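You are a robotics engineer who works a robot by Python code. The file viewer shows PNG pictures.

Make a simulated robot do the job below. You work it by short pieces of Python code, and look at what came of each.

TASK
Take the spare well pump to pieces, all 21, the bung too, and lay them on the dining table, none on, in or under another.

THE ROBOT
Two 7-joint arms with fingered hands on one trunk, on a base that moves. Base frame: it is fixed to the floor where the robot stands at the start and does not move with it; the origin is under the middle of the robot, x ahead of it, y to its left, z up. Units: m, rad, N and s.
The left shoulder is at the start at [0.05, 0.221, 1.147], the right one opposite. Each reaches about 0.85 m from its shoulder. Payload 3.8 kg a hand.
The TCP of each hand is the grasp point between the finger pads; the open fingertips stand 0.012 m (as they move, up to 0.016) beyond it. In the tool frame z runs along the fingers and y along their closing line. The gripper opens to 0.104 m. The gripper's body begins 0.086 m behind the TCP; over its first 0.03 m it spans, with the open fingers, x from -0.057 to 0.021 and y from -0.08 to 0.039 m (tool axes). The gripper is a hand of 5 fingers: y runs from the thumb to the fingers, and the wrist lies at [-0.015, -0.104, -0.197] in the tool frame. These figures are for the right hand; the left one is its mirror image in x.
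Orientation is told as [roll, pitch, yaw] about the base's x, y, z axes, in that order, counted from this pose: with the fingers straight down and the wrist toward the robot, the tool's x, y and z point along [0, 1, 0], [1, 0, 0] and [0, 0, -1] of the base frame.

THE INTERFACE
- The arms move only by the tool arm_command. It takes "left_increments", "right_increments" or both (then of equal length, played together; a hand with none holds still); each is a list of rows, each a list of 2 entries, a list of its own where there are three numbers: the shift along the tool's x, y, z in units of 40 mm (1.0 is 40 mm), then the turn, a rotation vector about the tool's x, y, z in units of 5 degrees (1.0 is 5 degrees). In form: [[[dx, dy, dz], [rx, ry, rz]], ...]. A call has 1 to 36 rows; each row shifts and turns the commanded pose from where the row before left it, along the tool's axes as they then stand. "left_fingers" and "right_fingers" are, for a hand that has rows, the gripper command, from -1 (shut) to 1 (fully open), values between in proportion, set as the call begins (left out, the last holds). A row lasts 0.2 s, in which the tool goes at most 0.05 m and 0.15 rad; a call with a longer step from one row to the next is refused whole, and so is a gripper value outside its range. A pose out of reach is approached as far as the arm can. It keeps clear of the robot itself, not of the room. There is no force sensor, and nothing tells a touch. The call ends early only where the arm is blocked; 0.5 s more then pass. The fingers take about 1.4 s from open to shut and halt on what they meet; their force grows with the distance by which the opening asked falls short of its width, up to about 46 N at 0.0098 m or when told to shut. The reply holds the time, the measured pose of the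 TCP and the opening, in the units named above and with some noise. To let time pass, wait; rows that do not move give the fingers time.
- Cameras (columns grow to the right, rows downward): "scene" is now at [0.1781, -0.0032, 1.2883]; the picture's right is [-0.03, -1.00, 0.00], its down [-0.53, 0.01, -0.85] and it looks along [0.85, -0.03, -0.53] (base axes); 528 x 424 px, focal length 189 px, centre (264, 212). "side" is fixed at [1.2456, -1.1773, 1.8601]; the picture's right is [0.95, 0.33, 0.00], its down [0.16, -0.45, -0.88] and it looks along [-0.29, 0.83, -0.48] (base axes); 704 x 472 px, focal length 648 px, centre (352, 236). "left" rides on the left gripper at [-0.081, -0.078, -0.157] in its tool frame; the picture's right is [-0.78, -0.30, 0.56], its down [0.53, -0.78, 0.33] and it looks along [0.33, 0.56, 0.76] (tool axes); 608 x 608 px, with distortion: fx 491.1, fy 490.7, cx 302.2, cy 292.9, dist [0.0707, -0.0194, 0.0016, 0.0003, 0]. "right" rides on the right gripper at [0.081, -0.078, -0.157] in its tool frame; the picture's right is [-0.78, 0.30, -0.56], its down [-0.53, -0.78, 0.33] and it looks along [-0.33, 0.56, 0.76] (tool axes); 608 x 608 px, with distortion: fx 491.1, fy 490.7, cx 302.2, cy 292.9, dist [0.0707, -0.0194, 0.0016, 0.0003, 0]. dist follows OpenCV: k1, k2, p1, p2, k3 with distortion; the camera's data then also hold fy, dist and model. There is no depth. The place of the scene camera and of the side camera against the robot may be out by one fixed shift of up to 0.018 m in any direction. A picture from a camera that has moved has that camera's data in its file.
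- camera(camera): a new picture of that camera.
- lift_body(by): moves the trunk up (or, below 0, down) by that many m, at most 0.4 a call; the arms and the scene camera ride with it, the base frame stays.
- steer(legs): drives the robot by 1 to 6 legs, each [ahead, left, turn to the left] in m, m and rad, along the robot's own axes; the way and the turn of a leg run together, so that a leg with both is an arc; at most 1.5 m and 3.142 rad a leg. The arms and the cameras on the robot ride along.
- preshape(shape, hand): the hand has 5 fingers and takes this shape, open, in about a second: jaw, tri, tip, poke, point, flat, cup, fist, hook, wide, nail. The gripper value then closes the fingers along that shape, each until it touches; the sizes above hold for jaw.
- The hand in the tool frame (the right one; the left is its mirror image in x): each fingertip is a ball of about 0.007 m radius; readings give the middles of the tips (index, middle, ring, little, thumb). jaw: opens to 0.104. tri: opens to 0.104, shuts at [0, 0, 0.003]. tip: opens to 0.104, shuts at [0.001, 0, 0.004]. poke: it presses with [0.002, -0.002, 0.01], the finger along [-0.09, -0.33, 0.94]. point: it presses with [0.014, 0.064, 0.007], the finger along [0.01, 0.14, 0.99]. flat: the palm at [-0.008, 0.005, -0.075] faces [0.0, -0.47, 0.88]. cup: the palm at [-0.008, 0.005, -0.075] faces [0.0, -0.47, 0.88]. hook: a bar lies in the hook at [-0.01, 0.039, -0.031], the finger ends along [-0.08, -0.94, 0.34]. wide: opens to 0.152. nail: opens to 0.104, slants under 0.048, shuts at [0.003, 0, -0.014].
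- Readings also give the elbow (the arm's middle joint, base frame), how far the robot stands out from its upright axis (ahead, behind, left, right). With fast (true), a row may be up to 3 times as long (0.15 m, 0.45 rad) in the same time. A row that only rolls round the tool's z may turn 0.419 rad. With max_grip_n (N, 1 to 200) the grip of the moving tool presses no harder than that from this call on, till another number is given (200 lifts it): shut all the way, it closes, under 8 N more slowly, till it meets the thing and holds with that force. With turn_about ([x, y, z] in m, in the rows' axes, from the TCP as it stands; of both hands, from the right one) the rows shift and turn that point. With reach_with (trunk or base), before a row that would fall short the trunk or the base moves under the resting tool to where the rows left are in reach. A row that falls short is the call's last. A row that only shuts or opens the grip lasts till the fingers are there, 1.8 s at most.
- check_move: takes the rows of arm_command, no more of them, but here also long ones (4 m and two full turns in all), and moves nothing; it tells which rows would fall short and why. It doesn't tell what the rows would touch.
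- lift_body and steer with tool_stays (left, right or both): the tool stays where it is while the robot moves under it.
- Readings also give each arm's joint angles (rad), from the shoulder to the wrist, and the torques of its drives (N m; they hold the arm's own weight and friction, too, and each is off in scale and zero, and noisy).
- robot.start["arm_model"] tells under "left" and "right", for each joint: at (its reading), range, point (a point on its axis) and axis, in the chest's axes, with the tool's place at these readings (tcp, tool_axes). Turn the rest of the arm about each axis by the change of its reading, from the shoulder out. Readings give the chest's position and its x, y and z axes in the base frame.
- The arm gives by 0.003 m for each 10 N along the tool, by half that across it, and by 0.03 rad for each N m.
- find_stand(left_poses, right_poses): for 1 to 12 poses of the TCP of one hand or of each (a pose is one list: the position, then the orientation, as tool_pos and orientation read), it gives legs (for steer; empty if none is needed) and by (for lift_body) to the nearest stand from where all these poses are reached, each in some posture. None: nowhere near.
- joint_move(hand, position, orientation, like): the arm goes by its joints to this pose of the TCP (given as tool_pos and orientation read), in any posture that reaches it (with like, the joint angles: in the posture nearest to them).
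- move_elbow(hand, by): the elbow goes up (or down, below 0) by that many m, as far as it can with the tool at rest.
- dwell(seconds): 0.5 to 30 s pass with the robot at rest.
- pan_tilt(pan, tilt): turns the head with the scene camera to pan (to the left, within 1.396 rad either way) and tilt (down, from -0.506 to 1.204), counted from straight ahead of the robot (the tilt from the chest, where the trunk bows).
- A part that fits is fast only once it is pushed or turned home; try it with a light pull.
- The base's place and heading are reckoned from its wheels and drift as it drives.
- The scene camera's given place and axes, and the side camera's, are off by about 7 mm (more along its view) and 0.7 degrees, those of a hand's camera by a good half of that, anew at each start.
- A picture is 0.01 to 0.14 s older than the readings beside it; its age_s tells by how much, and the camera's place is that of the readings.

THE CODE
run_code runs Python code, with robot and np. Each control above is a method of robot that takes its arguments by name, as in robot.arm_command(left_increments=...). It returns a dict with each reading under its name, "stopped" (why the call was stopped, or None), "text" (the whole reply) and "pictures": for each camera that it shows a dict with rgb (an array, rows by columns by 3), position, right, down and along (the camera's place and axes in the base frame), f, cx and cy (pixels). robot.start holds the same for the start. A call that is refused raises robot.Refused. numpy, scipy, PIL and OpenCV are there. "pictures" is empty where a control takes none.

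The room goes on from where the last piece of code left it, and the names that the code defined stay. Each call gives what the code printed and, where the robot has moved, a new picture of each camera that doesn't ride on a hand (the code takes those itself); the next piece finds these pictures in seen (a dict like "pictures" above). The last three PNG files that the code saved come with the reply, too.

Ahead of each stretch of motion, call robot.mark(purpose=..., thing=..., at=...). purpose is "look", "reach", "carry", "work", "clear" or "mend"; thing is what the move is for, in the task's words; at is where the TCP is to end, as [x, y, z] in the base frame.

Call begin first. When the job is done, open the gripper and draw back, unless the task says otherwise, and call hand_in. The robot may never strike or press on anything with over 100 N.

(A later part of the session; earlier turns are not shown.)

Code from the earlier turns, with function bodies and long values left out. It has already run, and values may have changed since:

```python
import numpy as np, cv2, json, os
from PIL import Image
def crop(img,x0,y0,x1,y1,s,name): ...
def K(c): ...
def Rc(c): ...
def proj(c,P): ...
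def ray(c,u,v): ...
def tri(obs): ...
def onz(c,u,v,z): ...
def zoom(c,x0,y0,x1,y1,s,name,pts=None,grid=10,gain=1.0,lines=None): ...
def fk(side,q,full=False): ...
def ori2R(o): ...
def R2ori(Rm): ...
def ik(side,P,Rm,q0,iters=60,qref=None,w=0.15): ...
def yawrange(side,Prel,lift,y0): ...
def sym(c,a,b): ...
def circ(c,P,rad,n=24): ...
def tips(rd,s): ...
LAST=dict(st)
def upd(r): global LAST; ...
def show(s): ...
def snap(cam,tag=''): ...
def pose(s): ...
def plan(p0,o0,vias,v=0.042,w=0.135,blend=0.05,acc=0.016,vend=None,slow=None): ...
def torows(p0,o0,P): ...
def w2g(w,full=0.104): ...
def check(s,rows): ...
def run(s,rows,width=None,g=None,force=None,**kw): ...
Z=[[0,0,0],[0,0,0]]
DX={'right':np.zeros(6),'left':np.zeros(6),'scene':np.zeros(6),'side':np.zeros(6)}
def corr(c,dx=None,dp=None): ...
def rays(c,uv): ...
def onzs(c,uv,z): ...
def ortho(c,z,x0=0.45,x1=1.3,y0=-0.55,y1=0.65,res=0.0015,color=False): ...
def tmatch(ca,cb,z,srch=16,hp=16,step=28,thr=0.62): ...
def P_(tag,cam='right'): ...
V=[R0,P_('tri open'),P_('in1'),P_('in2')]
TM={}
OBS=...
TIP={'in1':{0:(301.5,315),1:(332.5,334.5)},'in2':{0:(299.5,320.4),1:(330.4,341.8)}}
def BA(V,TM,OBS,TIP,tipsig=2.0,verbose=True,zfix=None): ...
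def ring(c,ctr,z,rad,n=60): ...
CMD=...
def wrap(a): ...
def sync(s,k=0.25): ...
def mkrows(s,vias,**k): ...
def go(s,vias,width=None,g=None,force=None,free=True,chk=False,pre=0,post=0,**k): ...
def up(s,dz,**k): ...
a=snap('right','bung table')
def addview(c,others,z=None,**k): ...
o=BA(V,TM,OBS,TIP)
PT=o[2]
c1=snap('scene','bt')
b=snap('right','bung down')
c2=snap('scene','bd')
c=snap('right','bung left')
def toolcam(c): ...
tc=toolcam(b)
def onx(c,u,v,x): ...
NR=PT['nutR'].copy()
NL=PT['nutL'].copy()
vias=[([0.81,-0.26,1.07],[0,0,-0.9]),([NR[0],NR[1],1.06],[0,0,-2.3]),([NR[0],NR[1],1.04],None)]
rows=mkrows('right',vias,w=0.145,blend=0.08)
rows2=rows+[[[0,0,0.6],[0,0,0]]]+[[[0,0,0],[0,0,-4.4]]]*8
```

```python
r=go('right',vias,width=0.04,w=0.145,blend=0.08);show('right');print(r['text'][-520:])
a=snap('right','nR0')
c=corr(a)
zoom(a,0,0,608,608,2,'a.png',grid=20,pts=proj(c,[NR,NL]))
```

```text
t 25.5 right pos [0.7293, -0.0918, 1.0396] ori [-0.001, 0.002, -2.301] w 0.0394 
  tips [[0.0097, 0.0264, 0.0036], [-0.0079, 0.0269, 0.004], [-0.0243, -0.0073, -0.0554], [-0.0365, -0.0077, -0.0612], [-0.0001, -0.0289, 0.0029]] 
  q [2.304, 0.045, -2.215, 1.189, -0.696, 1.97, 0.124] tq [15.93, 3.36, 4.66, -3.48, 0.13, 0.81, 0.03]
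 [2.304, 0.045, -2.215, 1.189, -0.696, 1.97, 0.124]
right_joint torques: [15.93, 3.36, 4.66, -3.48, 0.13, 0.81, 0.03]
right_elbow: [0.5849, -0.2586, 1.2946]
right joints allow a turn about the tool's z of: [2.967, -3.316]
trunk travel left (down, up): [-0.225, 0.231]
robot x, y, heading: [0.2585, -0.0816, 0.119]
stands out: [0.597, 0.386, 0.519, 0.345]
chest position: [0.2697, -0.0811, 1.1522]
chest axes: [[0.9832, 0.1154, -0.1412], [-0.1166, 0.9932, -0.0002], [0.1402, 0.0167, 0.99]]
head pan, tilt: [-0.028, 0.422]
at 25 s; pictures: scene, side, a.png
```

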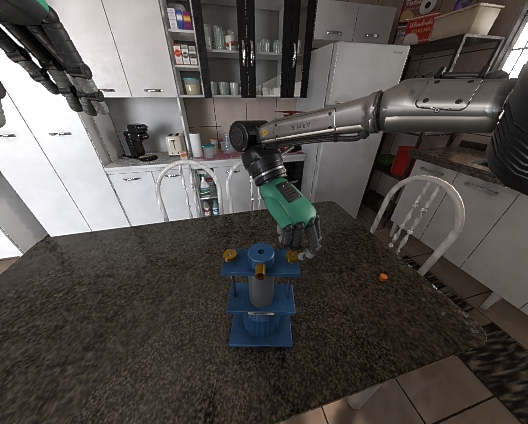

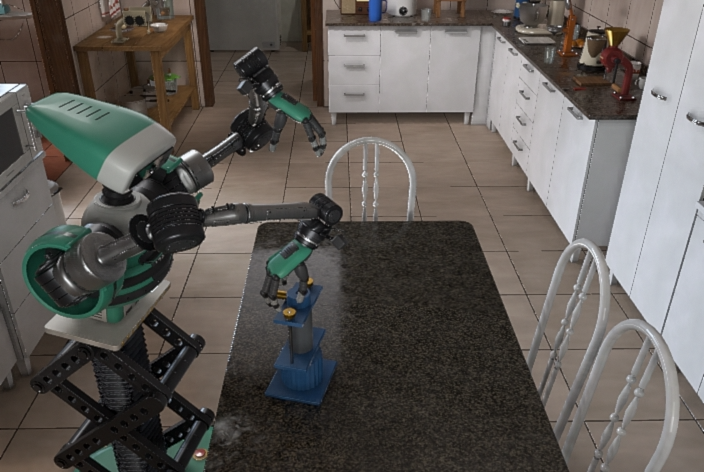

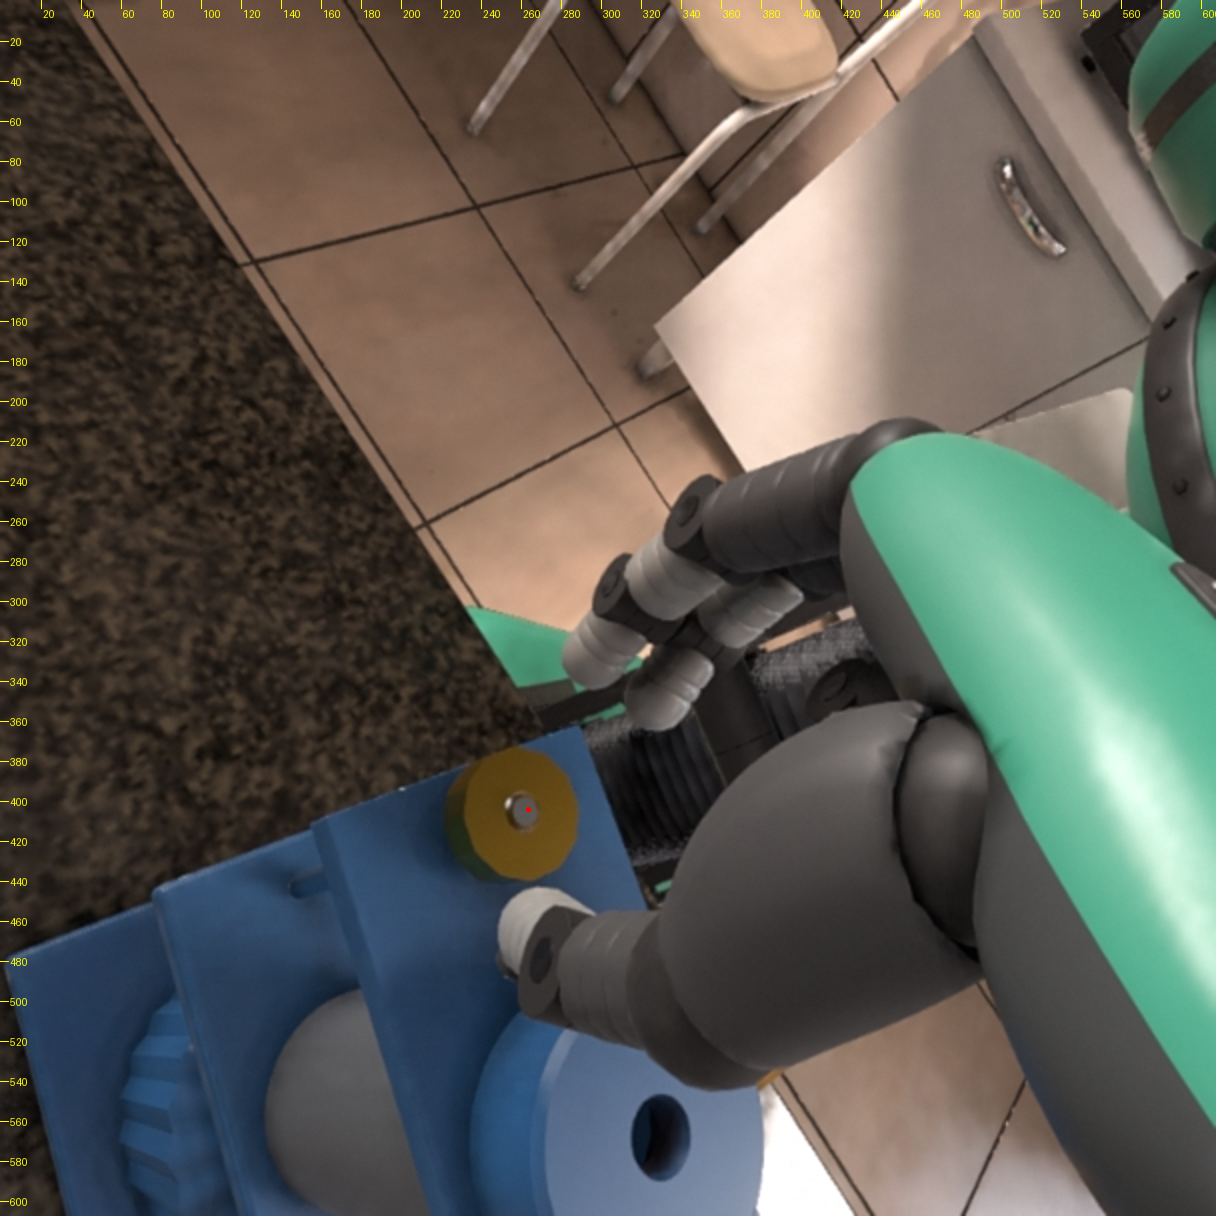

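```python
OBS['nR0']=dict(nutR=(261.8,404.6),headFR=(155.5,411),headNR=(290,362.5))
addview(a,V[:4]);V.append(a)
o=BA(V,TM,OBS,TIP);DX['right']=o[0]['right'];PT=o[2];NR=PT['nutR'].copy();NL=PT['nutL'].copy();AX=(NR+NL)[:2]/2
r=go('right',[([NR[0],NR[1],NR[2]-0.0002],[0,0,-2.3])],slow=((0,0),(0.008,0.005)))
r=run('right',[Z],g=-1,force=15);show('right')
b=snap('right','nR grip')
robot.mark(purpose='work',thing='right thumb nut',at=[NR[0],NR[1],1.016])
r=go('right',[(CMD['right'][0]+[0,0,0.0003],[0,0,-1.55])],w=0.2,free=False);show('right')
c=snap('right','nR t1')
Image.fromarray(np.hstack([np.asarray(zoom(k,190,290,400,540,3.5,'a.png',grid=20,gain=1.3)) for k in (b,c)])).save('a.png')
```

```text
R0 nR0 19; tri open nR0 5; in1 nR0 4; in2 nR0 7; 
right [ 0.0015 -0.0021  0.0001  0.0043 -0.0033  0.0016] sd [0.0005 0.0004 0.0009 0.0011 0.001  0.0015]
z 0.761 0.0011 od [ 0.0026 -0.0001 -0.0035]
{'prior': 0.5, 'pose': 0.6, 'tex': 0.51, 'feat': 0.52, 'tip': 1.09}
tip [-3.0452  0.6695 -2.2023 -0.8045  4.4246 -0.1026  1.409  -0.9551]
nutL [0.7204 0.0397 1.0146] [0.0005 0.0005 0.0012]
nutR [ 0.7304 -0.0918  1.0145] [0.0004 0.0004 0.001 ]
bung [ 0.725  -0.0259  1.0352] [0.0005 0.0004 0.0011]
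headNL [0.6853 0.051  0.9933] [0.0007 0.0006 0.0021]
headFL [0.7531 0.0562 0.9956] [0.0011 0.0006 0.0023]
headNR [ 0.6972 -0.1072  0.9961] [0.0009 0.0007 0.0015]
headFR [ 0.7667 -0.1032  0.9937] [0.0005 0.0006 0.0013]
flNR [ 0.6911 -0.1079  0.871 ] [0.0015 0.0012 0.0046]
baseNR [ 0.663  -0.1087  0.7723] [0.0008 0.0012 0.0037]
t 28.4 right pos [0.7305, -0.092, 1.0134] ori [-0.002, 0.002, -2.301] w 0.0184 
  tips [[0.0085, 0.0137, 0.0044], [-0.0091, 0.0132, 0.0047], [-0.025, -0.0068, -0.0601], [-0.0364, -0.008, -0.0665], [0.0, -0.0205, 0.0024]] 
  q [2.265, 0.051, -2.225, 1.216, -0.719, 1.922, 0.136] tq [15.87, 2.17, 4.91, -3.62, 0.12, 0.9, 0.05]
t 30.2 right pos [0.7304, -0.0925, 1.0138] ori [0.002, -0.001, -1.55] w 0.0164 
  tips [[0.0087, 0.0155, 0.0034], [-0.0089, 0.0126, 0.0038], [-0.0253, -0.0043, -0.0662], [-0.0364, -0.0059, -0.0699], [0.0017, -0.0202, 0.0037]] 
  q [2.358, 0.091, -2.164, 1.513, -1.08, 1.799, -0.38] tq [15.97, 3.52, 5.81, -4.24, -0.74, 0.58, 0.07]
at 30 s; pictures: scene, side, a.png
```

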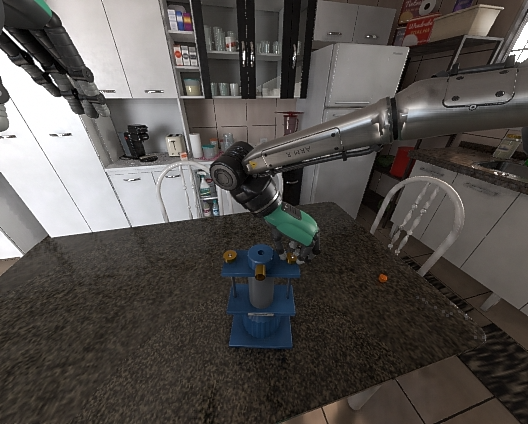

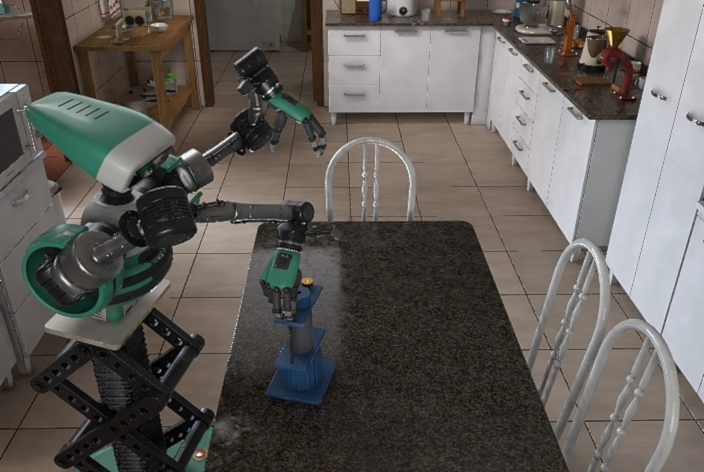

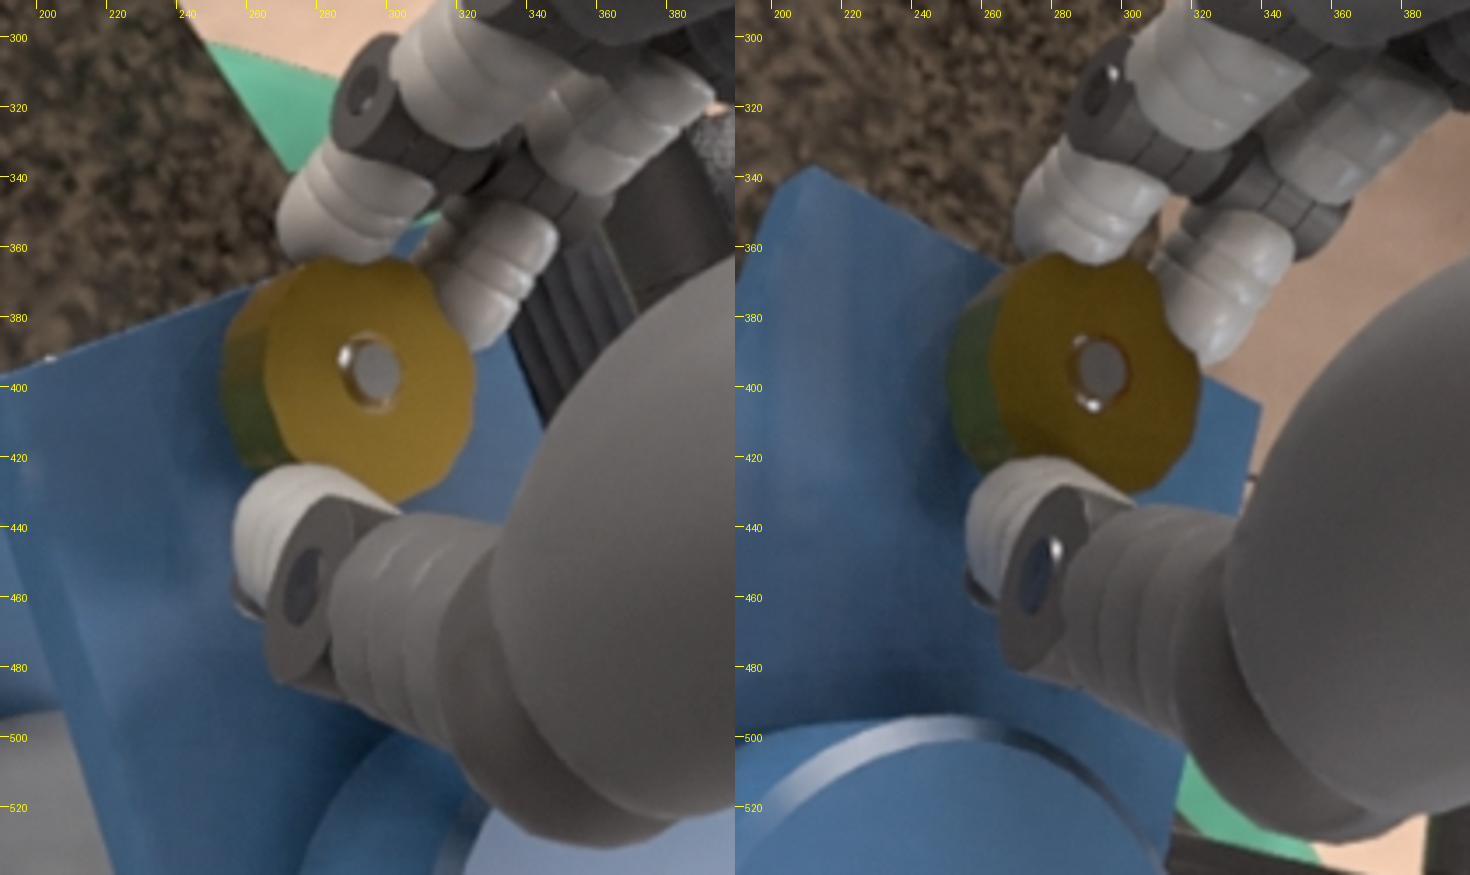

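```python
r=go('right',[(CMD['right'][0]+[0,0,0.0012],[0,0,0.70])],w=0.145,free=False);show('right')
d=snap('right','nR t2')
Image.fromarray(np.hstack([np.asarray(zoom(k,240,350,340,450,5,'a.png',grid=20,gain=1.5)) for k in (b,c,d)])).save('a.png')
zoom(d,0,200,450,608,2.5,'b.png',grid=20,gain=1.3,pts=proj(corr(d),[NR,NL,PT['headFR'],PT['headNR'],PT['headFL']]))
```

```text
t 34.1 right pos [0.7313, -0.0928, 1.0149] ori [-0.001, 0.003, 0.702] w 0.0158 
  tips [[0.0073, 0.0164, 0.004], [-0.009, 0.014, 0.0042], [-0.0253, -0.0043, -0.0662], [-0.0364, -0.0059, -0.0699], [0.0002, -0.0186, 0.0029]] 
  q [2.412, 0.806, -2.114, 2.121, -1.613, 0.82, -2.37] tq [12.02, -1.41, 8.52, -1.03, 0.29, -0.74, 0.06]
at 34 s; pictures: scene, side, a.png, b.png
```

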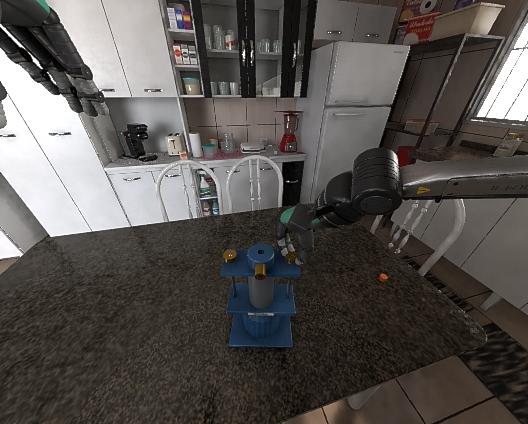

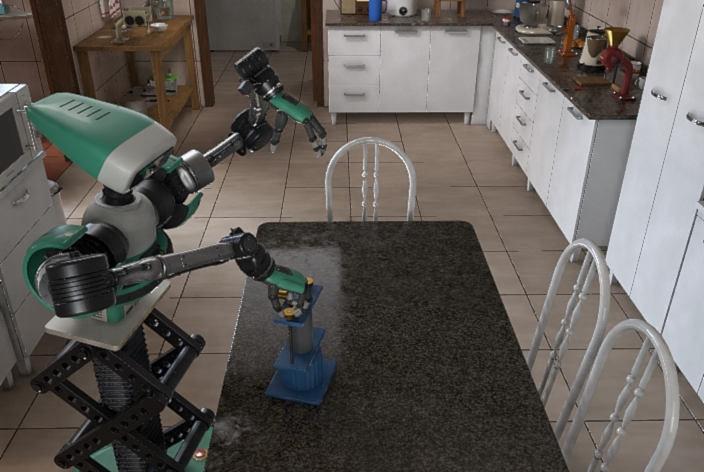

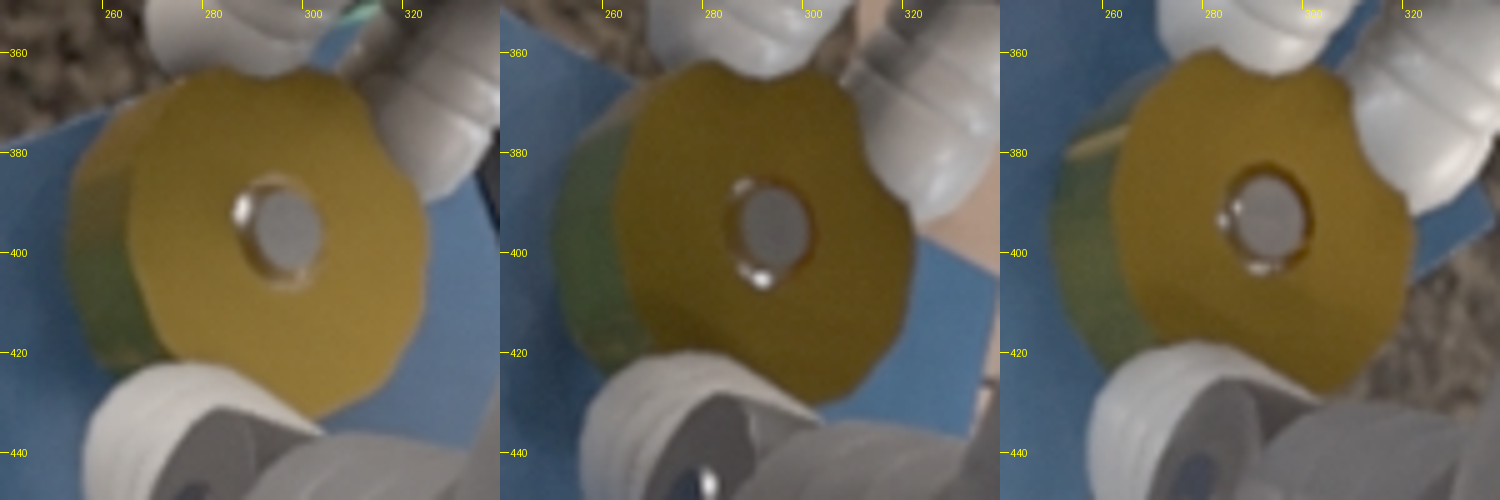

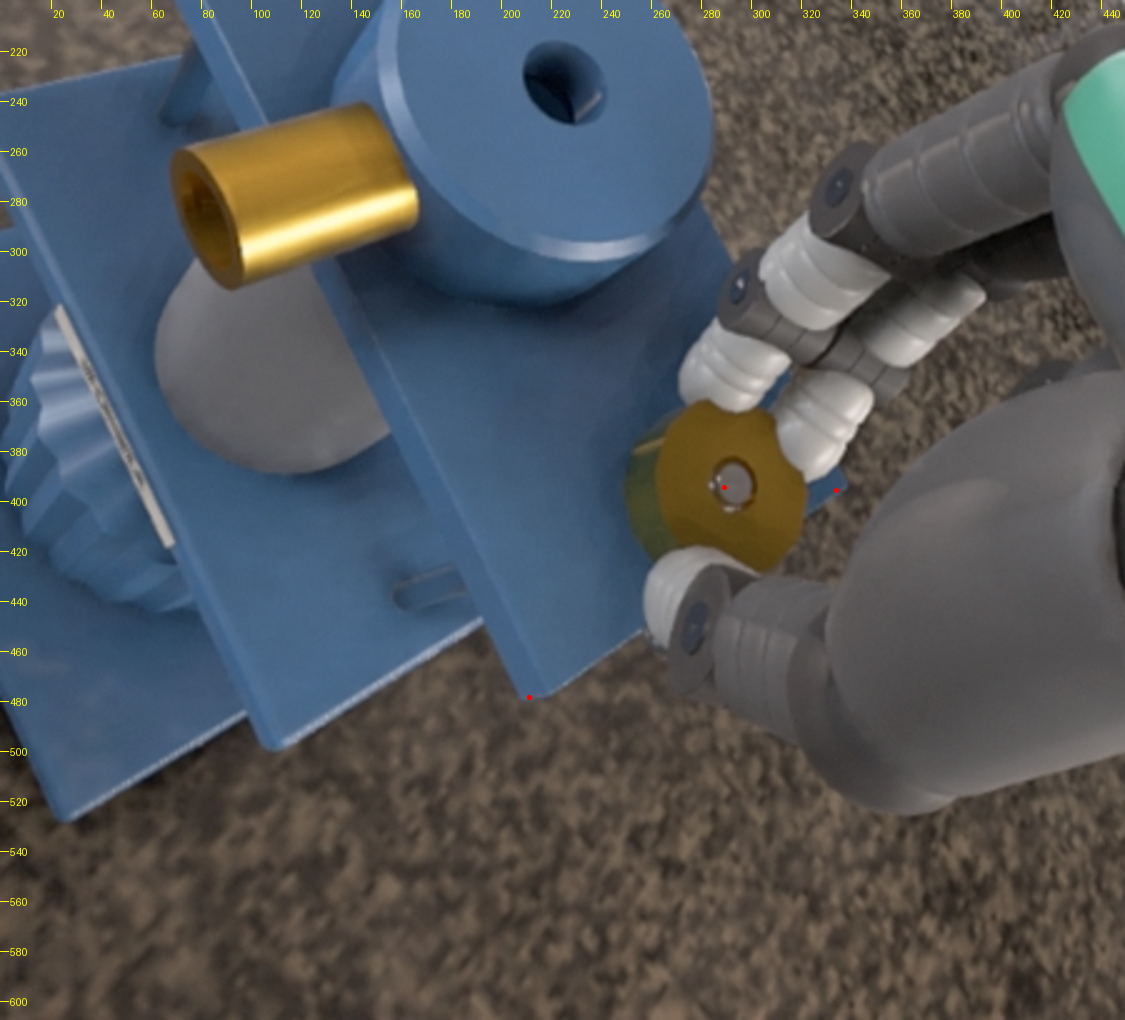

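```python
def roll_rows(dyaw,wmax=0.3,acc=0.12):
    n=2
    while True:
        prof=np.minimum(wmax,acc*np.minimum(np.arange(1,n+1),np.arange(n,0,-1)))
        if prof.sum()>=abs(dyaw):break
        n+=1
    prof=prof/prof.sum()*dyaw
    return [[[0,0,0],[0,0,float(-np.degrees(a)/5)]] for a in prof]
def back(s,P,yaw,zg,wopen=0.034,hop=0.012):
    # let go, hop, swing back, come down on the nut again
    run(s,[Z],width=wopen)
    p0,o0=CMD[s];p1=np.array([P[0],P[1],zg+hop]);o1=np.array([0,0,o0[2]-0.1]);o2=np.array([0,0,yaw+0.1])
    A=plan(p0,o0,[(p1,o1)],acc=0.03);B=plan(p1,o2,[([P[0],P[1],zg],[0,0,yaw])],acc=0.008)
    rows=torows(p0,o0,A)+roll_rows(o2[2]-o1[2])+torows(p1,o2,B)
    r=run(s,rows);CMD[s]=[np.array([P[0],P[1],zg]),np.array([0,0,yaw])]
    e=np.array(LAST[s+'_tool_pos'])-CMD[s][0];eo=wrap(np.array(LAST[s+'_orientation'])-CMD[s][1]);print('back err',e,eo)
    if r.get('stopped') or np.linalg.norm(e)>0.004 or abs(eo).max()>0.03: print(r['text']);raise RuntimeError('off')
    sync(s,0.5)
def stroke(s,P,yaw,dz,force=12):
    run(s,[Z],g=-1,force=force)
    return go(s,[([P[0],P[1],CMD[s][0][2]+dz],[0,0,yaw])],w=0.146,free=False,acc=0.025)
sync('right',0.5)
print(onz(corr(d),293.3,392.7,NR[2]),onz(corr(c),294.3,394.7,NR[2]),onz(corr(b),297,395.5,NR[2]))
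back('right',NR,-2.3,1.0148)
a=snap('right','nR g2')
r=stroke('right',NR,0.85,0.002);show('right')
e=snap('right','nR t3')
Image.fromarray(np.hstack([np.asarray(zoom(k,240,350,340,450,5,'a.png',grid=20,gain=1.5,pts=proj(corr(k),[NR]))) for k in (d,a,e)])).save('a.png')
```

```text
[ 0.7324 -0.0919  1.0145] [ 0.7307 -0.0919  1.0145] [ 0.7313 -0.0907  1.0145]
back err [-0.0007  0.0005  0.0011] [-0.001  0.    -0.004]
t 45.8 right pos [0.7313, -0.0919, 1.017] ori [0.0, -0.002, 0.848] w 0.0166 
  tips [[0.0089, 0.0148, 0.0049], [-0.0103, 0.0153, 0.0034], [-0.026, -0.005, -0.0659], [-0.0375, -0.0053, -0.0708], [-0.0003, -0.0175, 0.0025]] 
  q [2.354, 0.845, -2.058, 2.091, -1.517, 0.803, -2.613] tq [13.59, -2.28, 8.15, -1.91, -0.07, -0.46, 0.03]
at 46 s; pictures: scene, side, a.png
```

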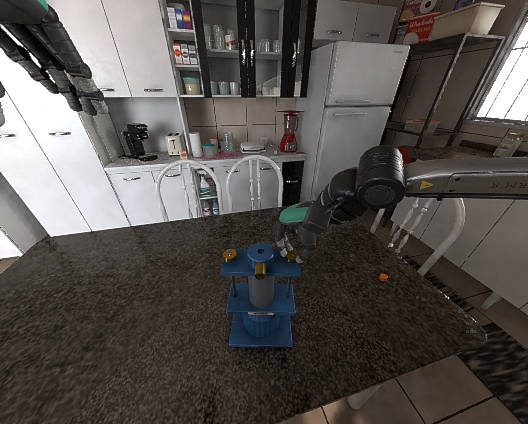

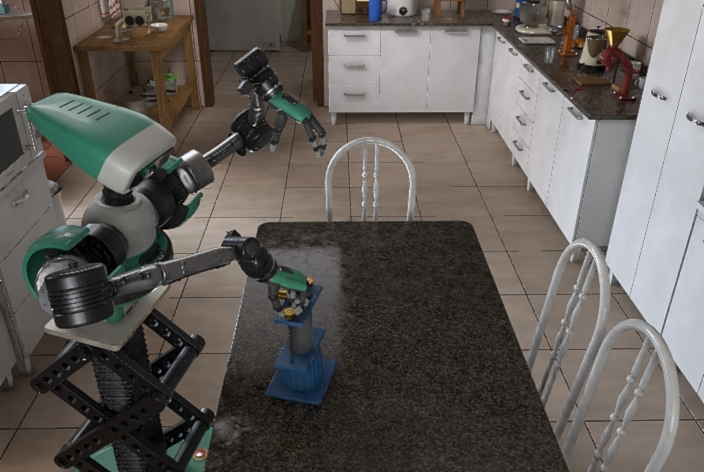

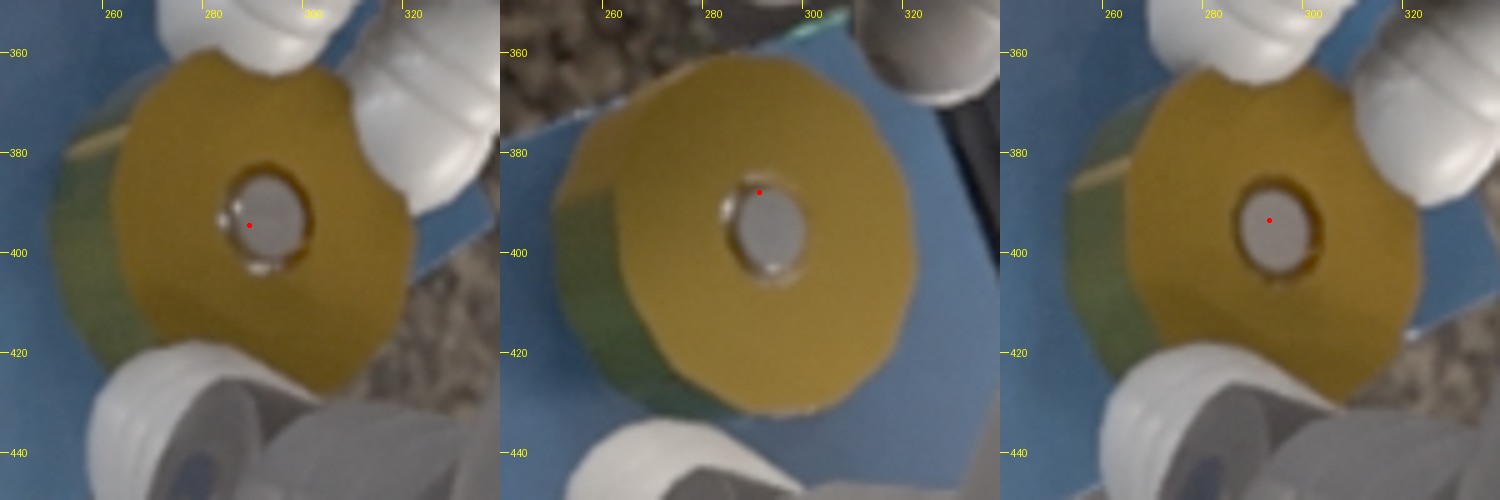

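```python
print(LAST['robot x, y, heading'], a['age_s'], a['rd']['robot x, y, heading'])
print(onz(corr(e),294.5,395.5,NR[2]),onz(corr(a),294,395,NR[2]))
NRc=NR+[0.0004,0.0002,0]
sync('right',0.5)
back('right',NRc,-2.3,1.0152)
r=stroke('right',NRc,0.85,0.004);show('right')
f=snap('right','nR t4')
Image.fromarray(np.hstack([np.asarray(zoom(k,240,350,340,450,6,'a.png',grid=20,gain=1.5,pts=proj(corr(k),[NR]))) for k in (e,f)])).save('a.png')
```

```text
[0.2585, -0.0816, 0.119] 0.015 [0.2586, -0.0816, 0.119]
[ 0.7306 -0.0926  1.0145] [ 0.7302 -0.089   1.0145]
back err [ 0.0008 -0.0005  0.0009] [-0.002 -0.002  0.001]
t 57.6 right pos [0.7306, -0.0909, 1.0178] ori [-0.002, 0.001, 0.847] w 0.017 
  tips [[0.0096, 0.0157, 0.0043], [-0.0105, 0.0159, 0.004], [-0.025, -0.0046, -0.0654], [-0.0368, -0.0057, -0.0703], [-0.0002, -0.0181, 0.0035]] 
  q [2.375, 0.836, -2.08, 2.093, -1.508, 0.792, -2.611] tq [14.92, -0.53, 10.65, -3.54, -0.4, -1.23, 0.05]
at 58 s; pictures: scene, side, a.png
```

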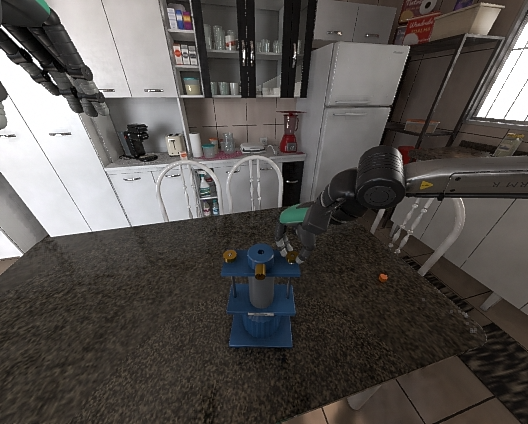

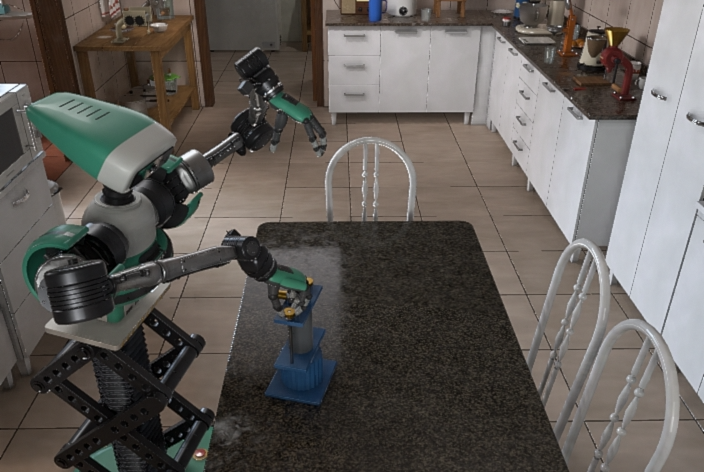

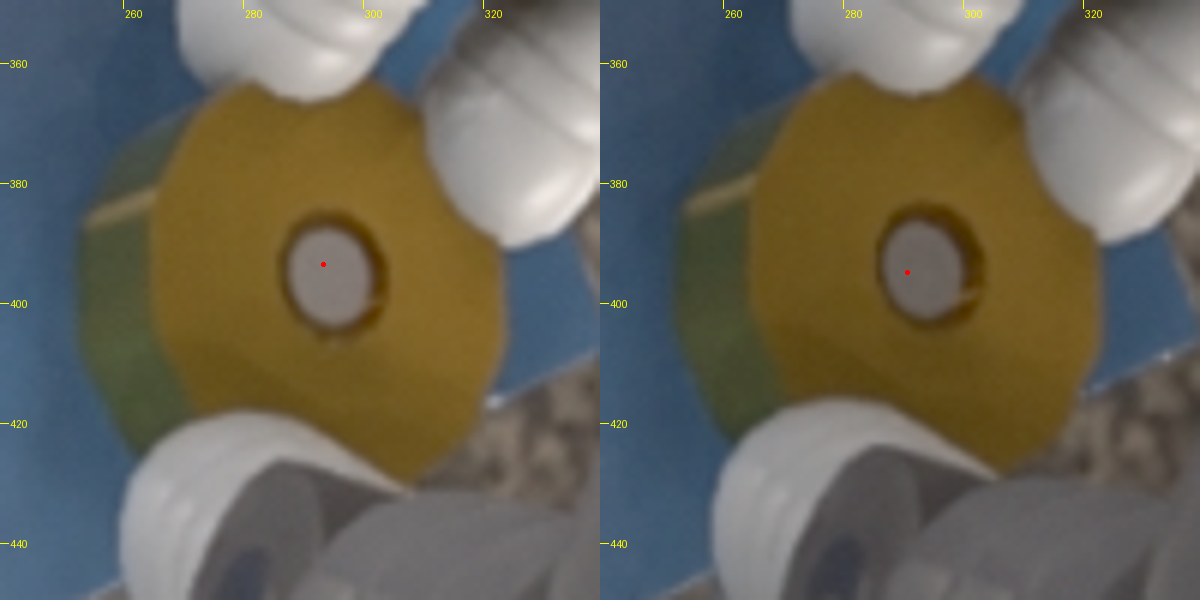

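```python
sync('right',0.0);CMD['right'][0][2]-=0.0005
back('right',NRc,-2.3,1.0158)
r=stroke('right',NRc,0.85,0.0035);show('right')
g=snap('right','nR t5')
Image.fromarray(np.hstack([np.asarray(zoom(k,240,350,340,450,6,'a.png',grid=20,gain=1.5,pts=proj(corr(k),[NR]))) for k in (f,g)])).save('a.png')
```

```text
back err [-0.0006 -0.0004  0.0003] [ 0.002 -0.002  0.   ]
t 70.1 right pos [0.7303, -0.0921, 1.0195] ori [0.001, 0.0, 0.855] w 0.0182 
  tips [[0.0091, 0.0166, 0.004], [-0.0091, 0.0156, 0.005], [-0.0255, -0.0058, -0.0646], [-0.0373, -0.0051, -0.0718], [-0.0006, -0.0179, 0.0037]] 
  q [2.346, 0.85, -2.047, 2.089, -1.51, 0.81, -2.628] tq [14.19, -0.87, 10.55, -2.68, -0.06, -1.43, 0.18]
at 70 s; pictures: scene, side, a.png
```

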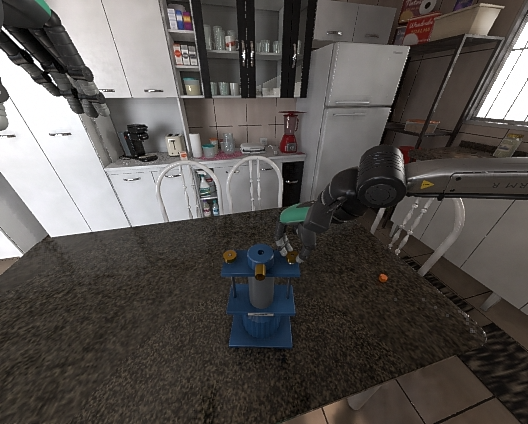

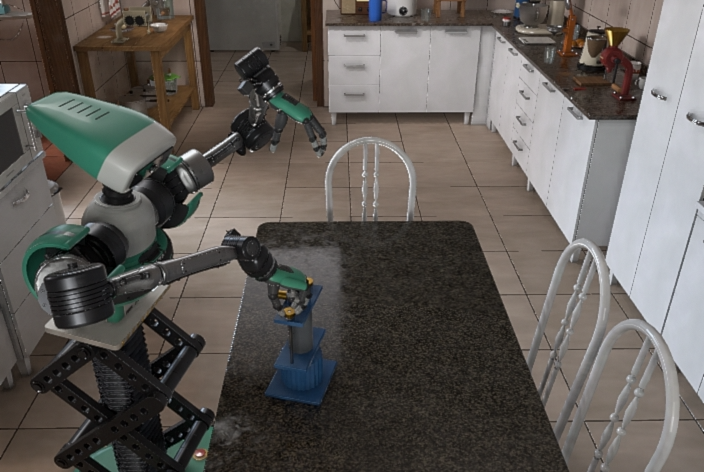

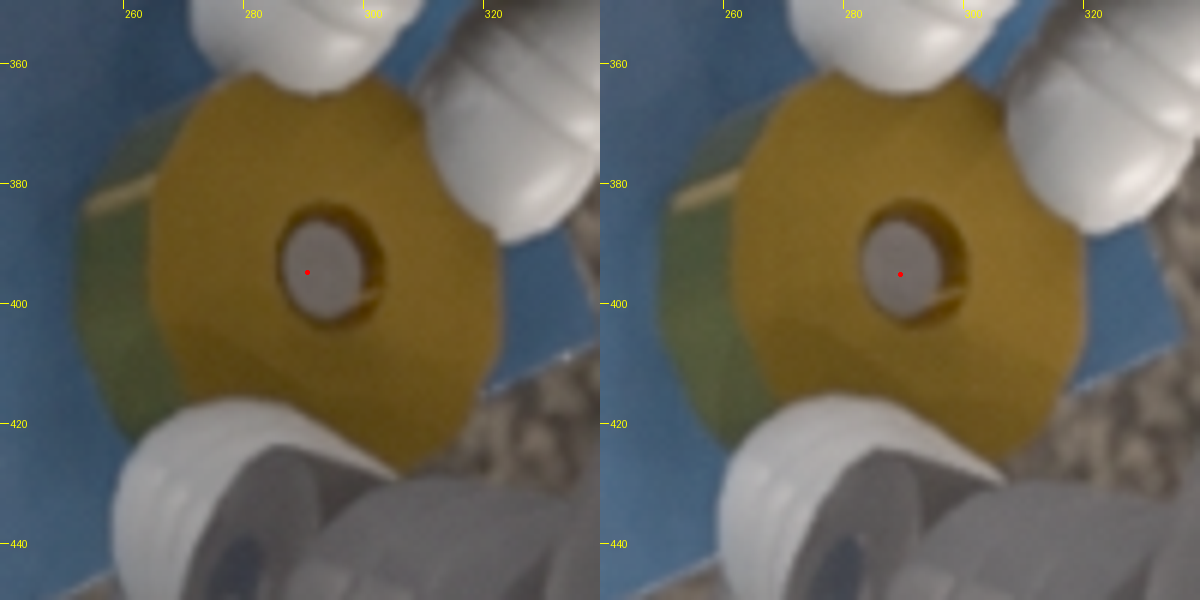

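```python
back('right',NRc,-2.3,1.0165)
r=stroke('right',NRc,0.85,0.0035);show('right')
h=snap('right','nR t6')
Image.fromarray(np.hstack([np.asarray(zoom(k,240,350,340,450,6,'a.png',grid=20,gain=1.5,pts=proj(corr(k),[NR]))) for k in (g,h)])).save('a.png')
```

```text
back err [0.0001 0.0012 0.0018] [0.    0.001 0.   ]
t 82.1 right pos [0.7305, -0.091, 1.0214] ori [0.004, -0.003, 0.847] w 0.0188 
  tips [[0.0091, 0.0152, 0.0037], [-0.0085, 0.0169, 0.0032], [-0.0257, -0.005, -0.0654], [-0.0372, -0.0052, -0.0705], [-0.0007, -0.017, 0.003]] 
  q [2.367, 0.846, -2.063, 2.087, -1.496, 0.803, -2.623] tq [13.06, -1.42, 9.43, -1.98, -0.03, -1.12, 0.09]
at 82 s; pictures: scene, side, a.png
```

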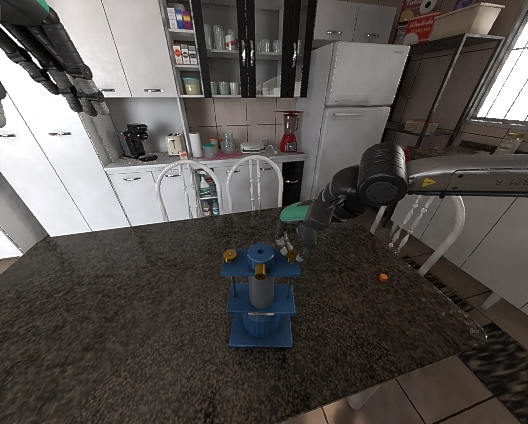

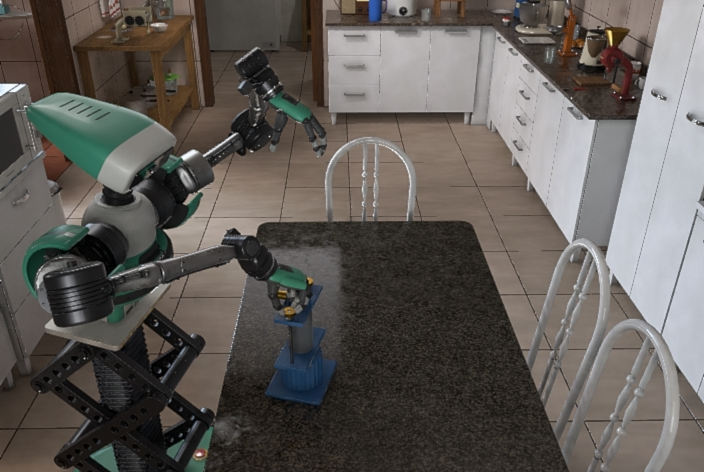

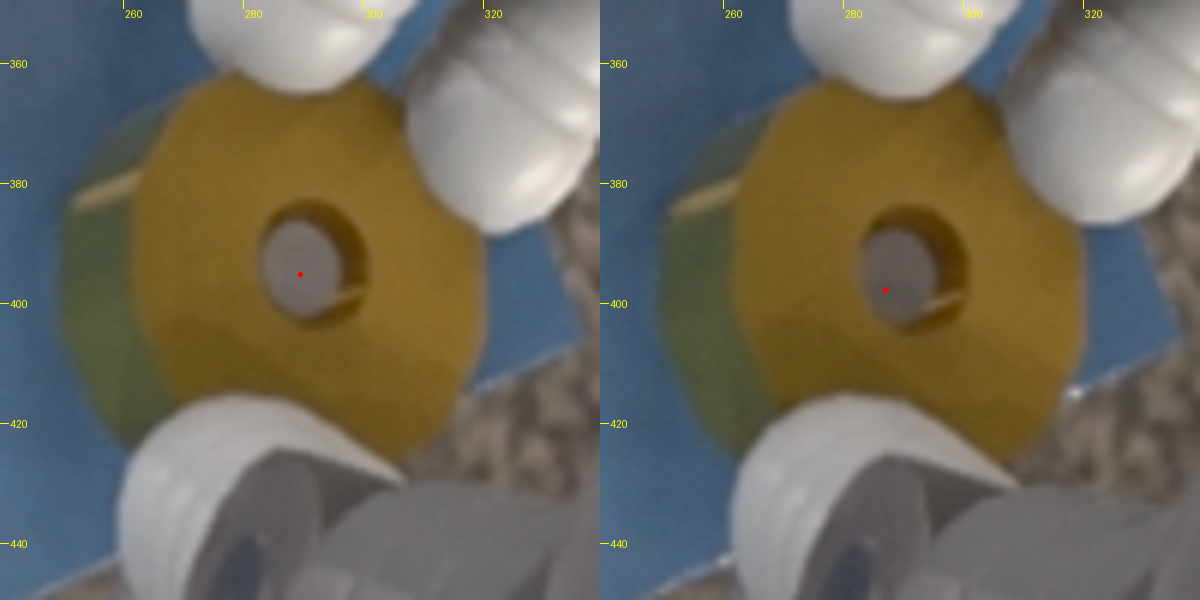

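```python
CMD['right'][0][2]+=0.001
def cyc(s,P,zg,y0,y1,dz,tag,prev):
    back(s,P,y0,zg)
    r=stroke(s,P,y1,dz);show(s)
    h=snap(s,tag)
    x0=240 if s=='right' else 255
    Image.fromarray(np.hstack([np.asarray(zoom(k,x0,340,x0+110,450,6,'a.png',grid=20,gain=1.5,pts=proj(corr(k),[P]))) for k in (prev,h)])).save('a.png')
    return h
h=cyc('right',NRc,1.0165,-2.3,0.85,0.004,'nR t7',h)
```

```text
back err [-0.001  -0.0008  0.0012] [-0.005  0.003  0.   ]
t 94.0 right pos [0.7299, -0.0922, 1.0186] ori [-0.004, 0.005, 0.846] w 0.0167 
  tips [[0.0083, 0.0158, 0.0041], [-0.0092, 0.0152, 0.0039], [-0.0255, -0.0048, -0.0644], [-0.0373, -0.0059, -0.0714], [0.0009, -0.0178, 0.0029]] 
  q [2.344, 0.846, -2.042, 2.087, -1.517, 0.82, -2.615] tq [14.76, -0.31, 10.57, -3.38, -0.29, -1.32, 0.06]
at 94 s; pictures: scene, side, a.png
```

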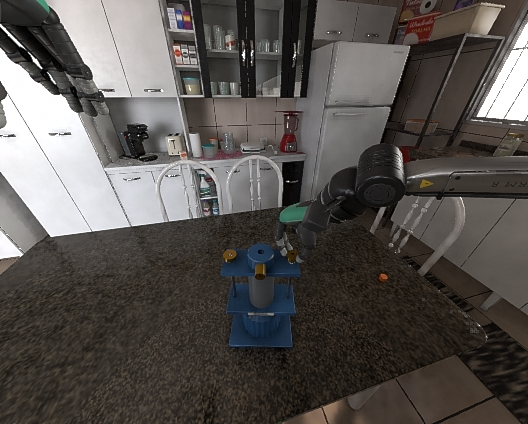

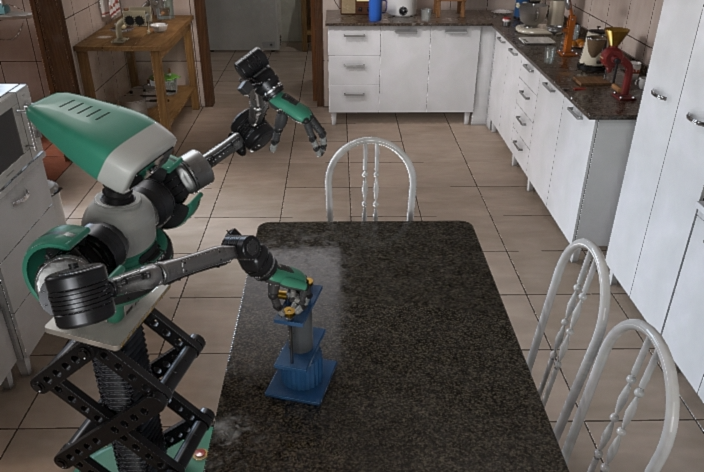

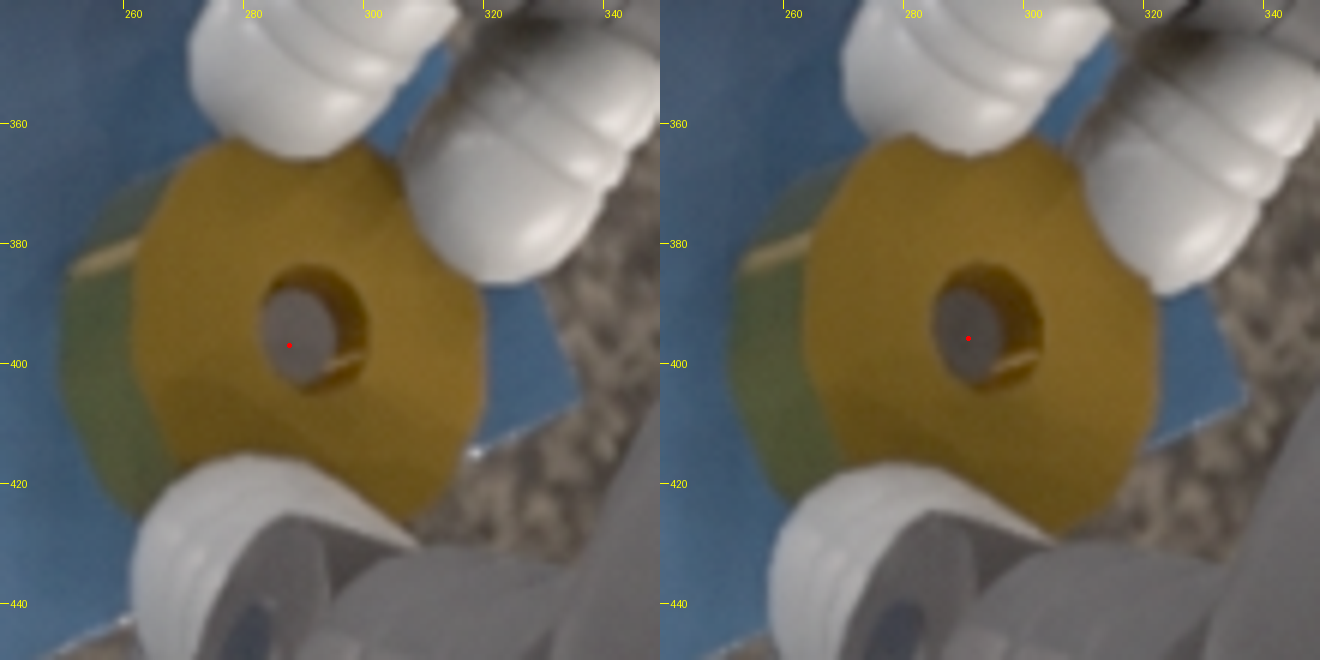

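```python
CMD['right'][0][2]-=0.0008
h=cyc('right',NRc,1.0175,-2.3,0.85,0.0035,'nR t8',h)
```

```text
back err [-0.0009  0.0002  0.0016] [ 0.001 -0.004  0.004]
t 106.1 right pos [0.7318, -0.0916, 1.0219] ori [0.001, 0.0, 0.855] w 0.0158 
  tips [[0.01, 0.0146, 0.0043], [-0.0093, 0.016, 0.0037], [-0.0251, -0.0049, -0.0654], [-0.0368, -0.0064, -0.0701], [0.0007, -0.0188, 0.0024]] 
  q [2.368, 0.841, -2.066, 2.084, -1.492, 0.799, -2.635] tq [14.72, -0.77, 10.59, -2.82, -0.06, -1.31, 0.08]
at 106 s; pictures: scene, side, a.png
```

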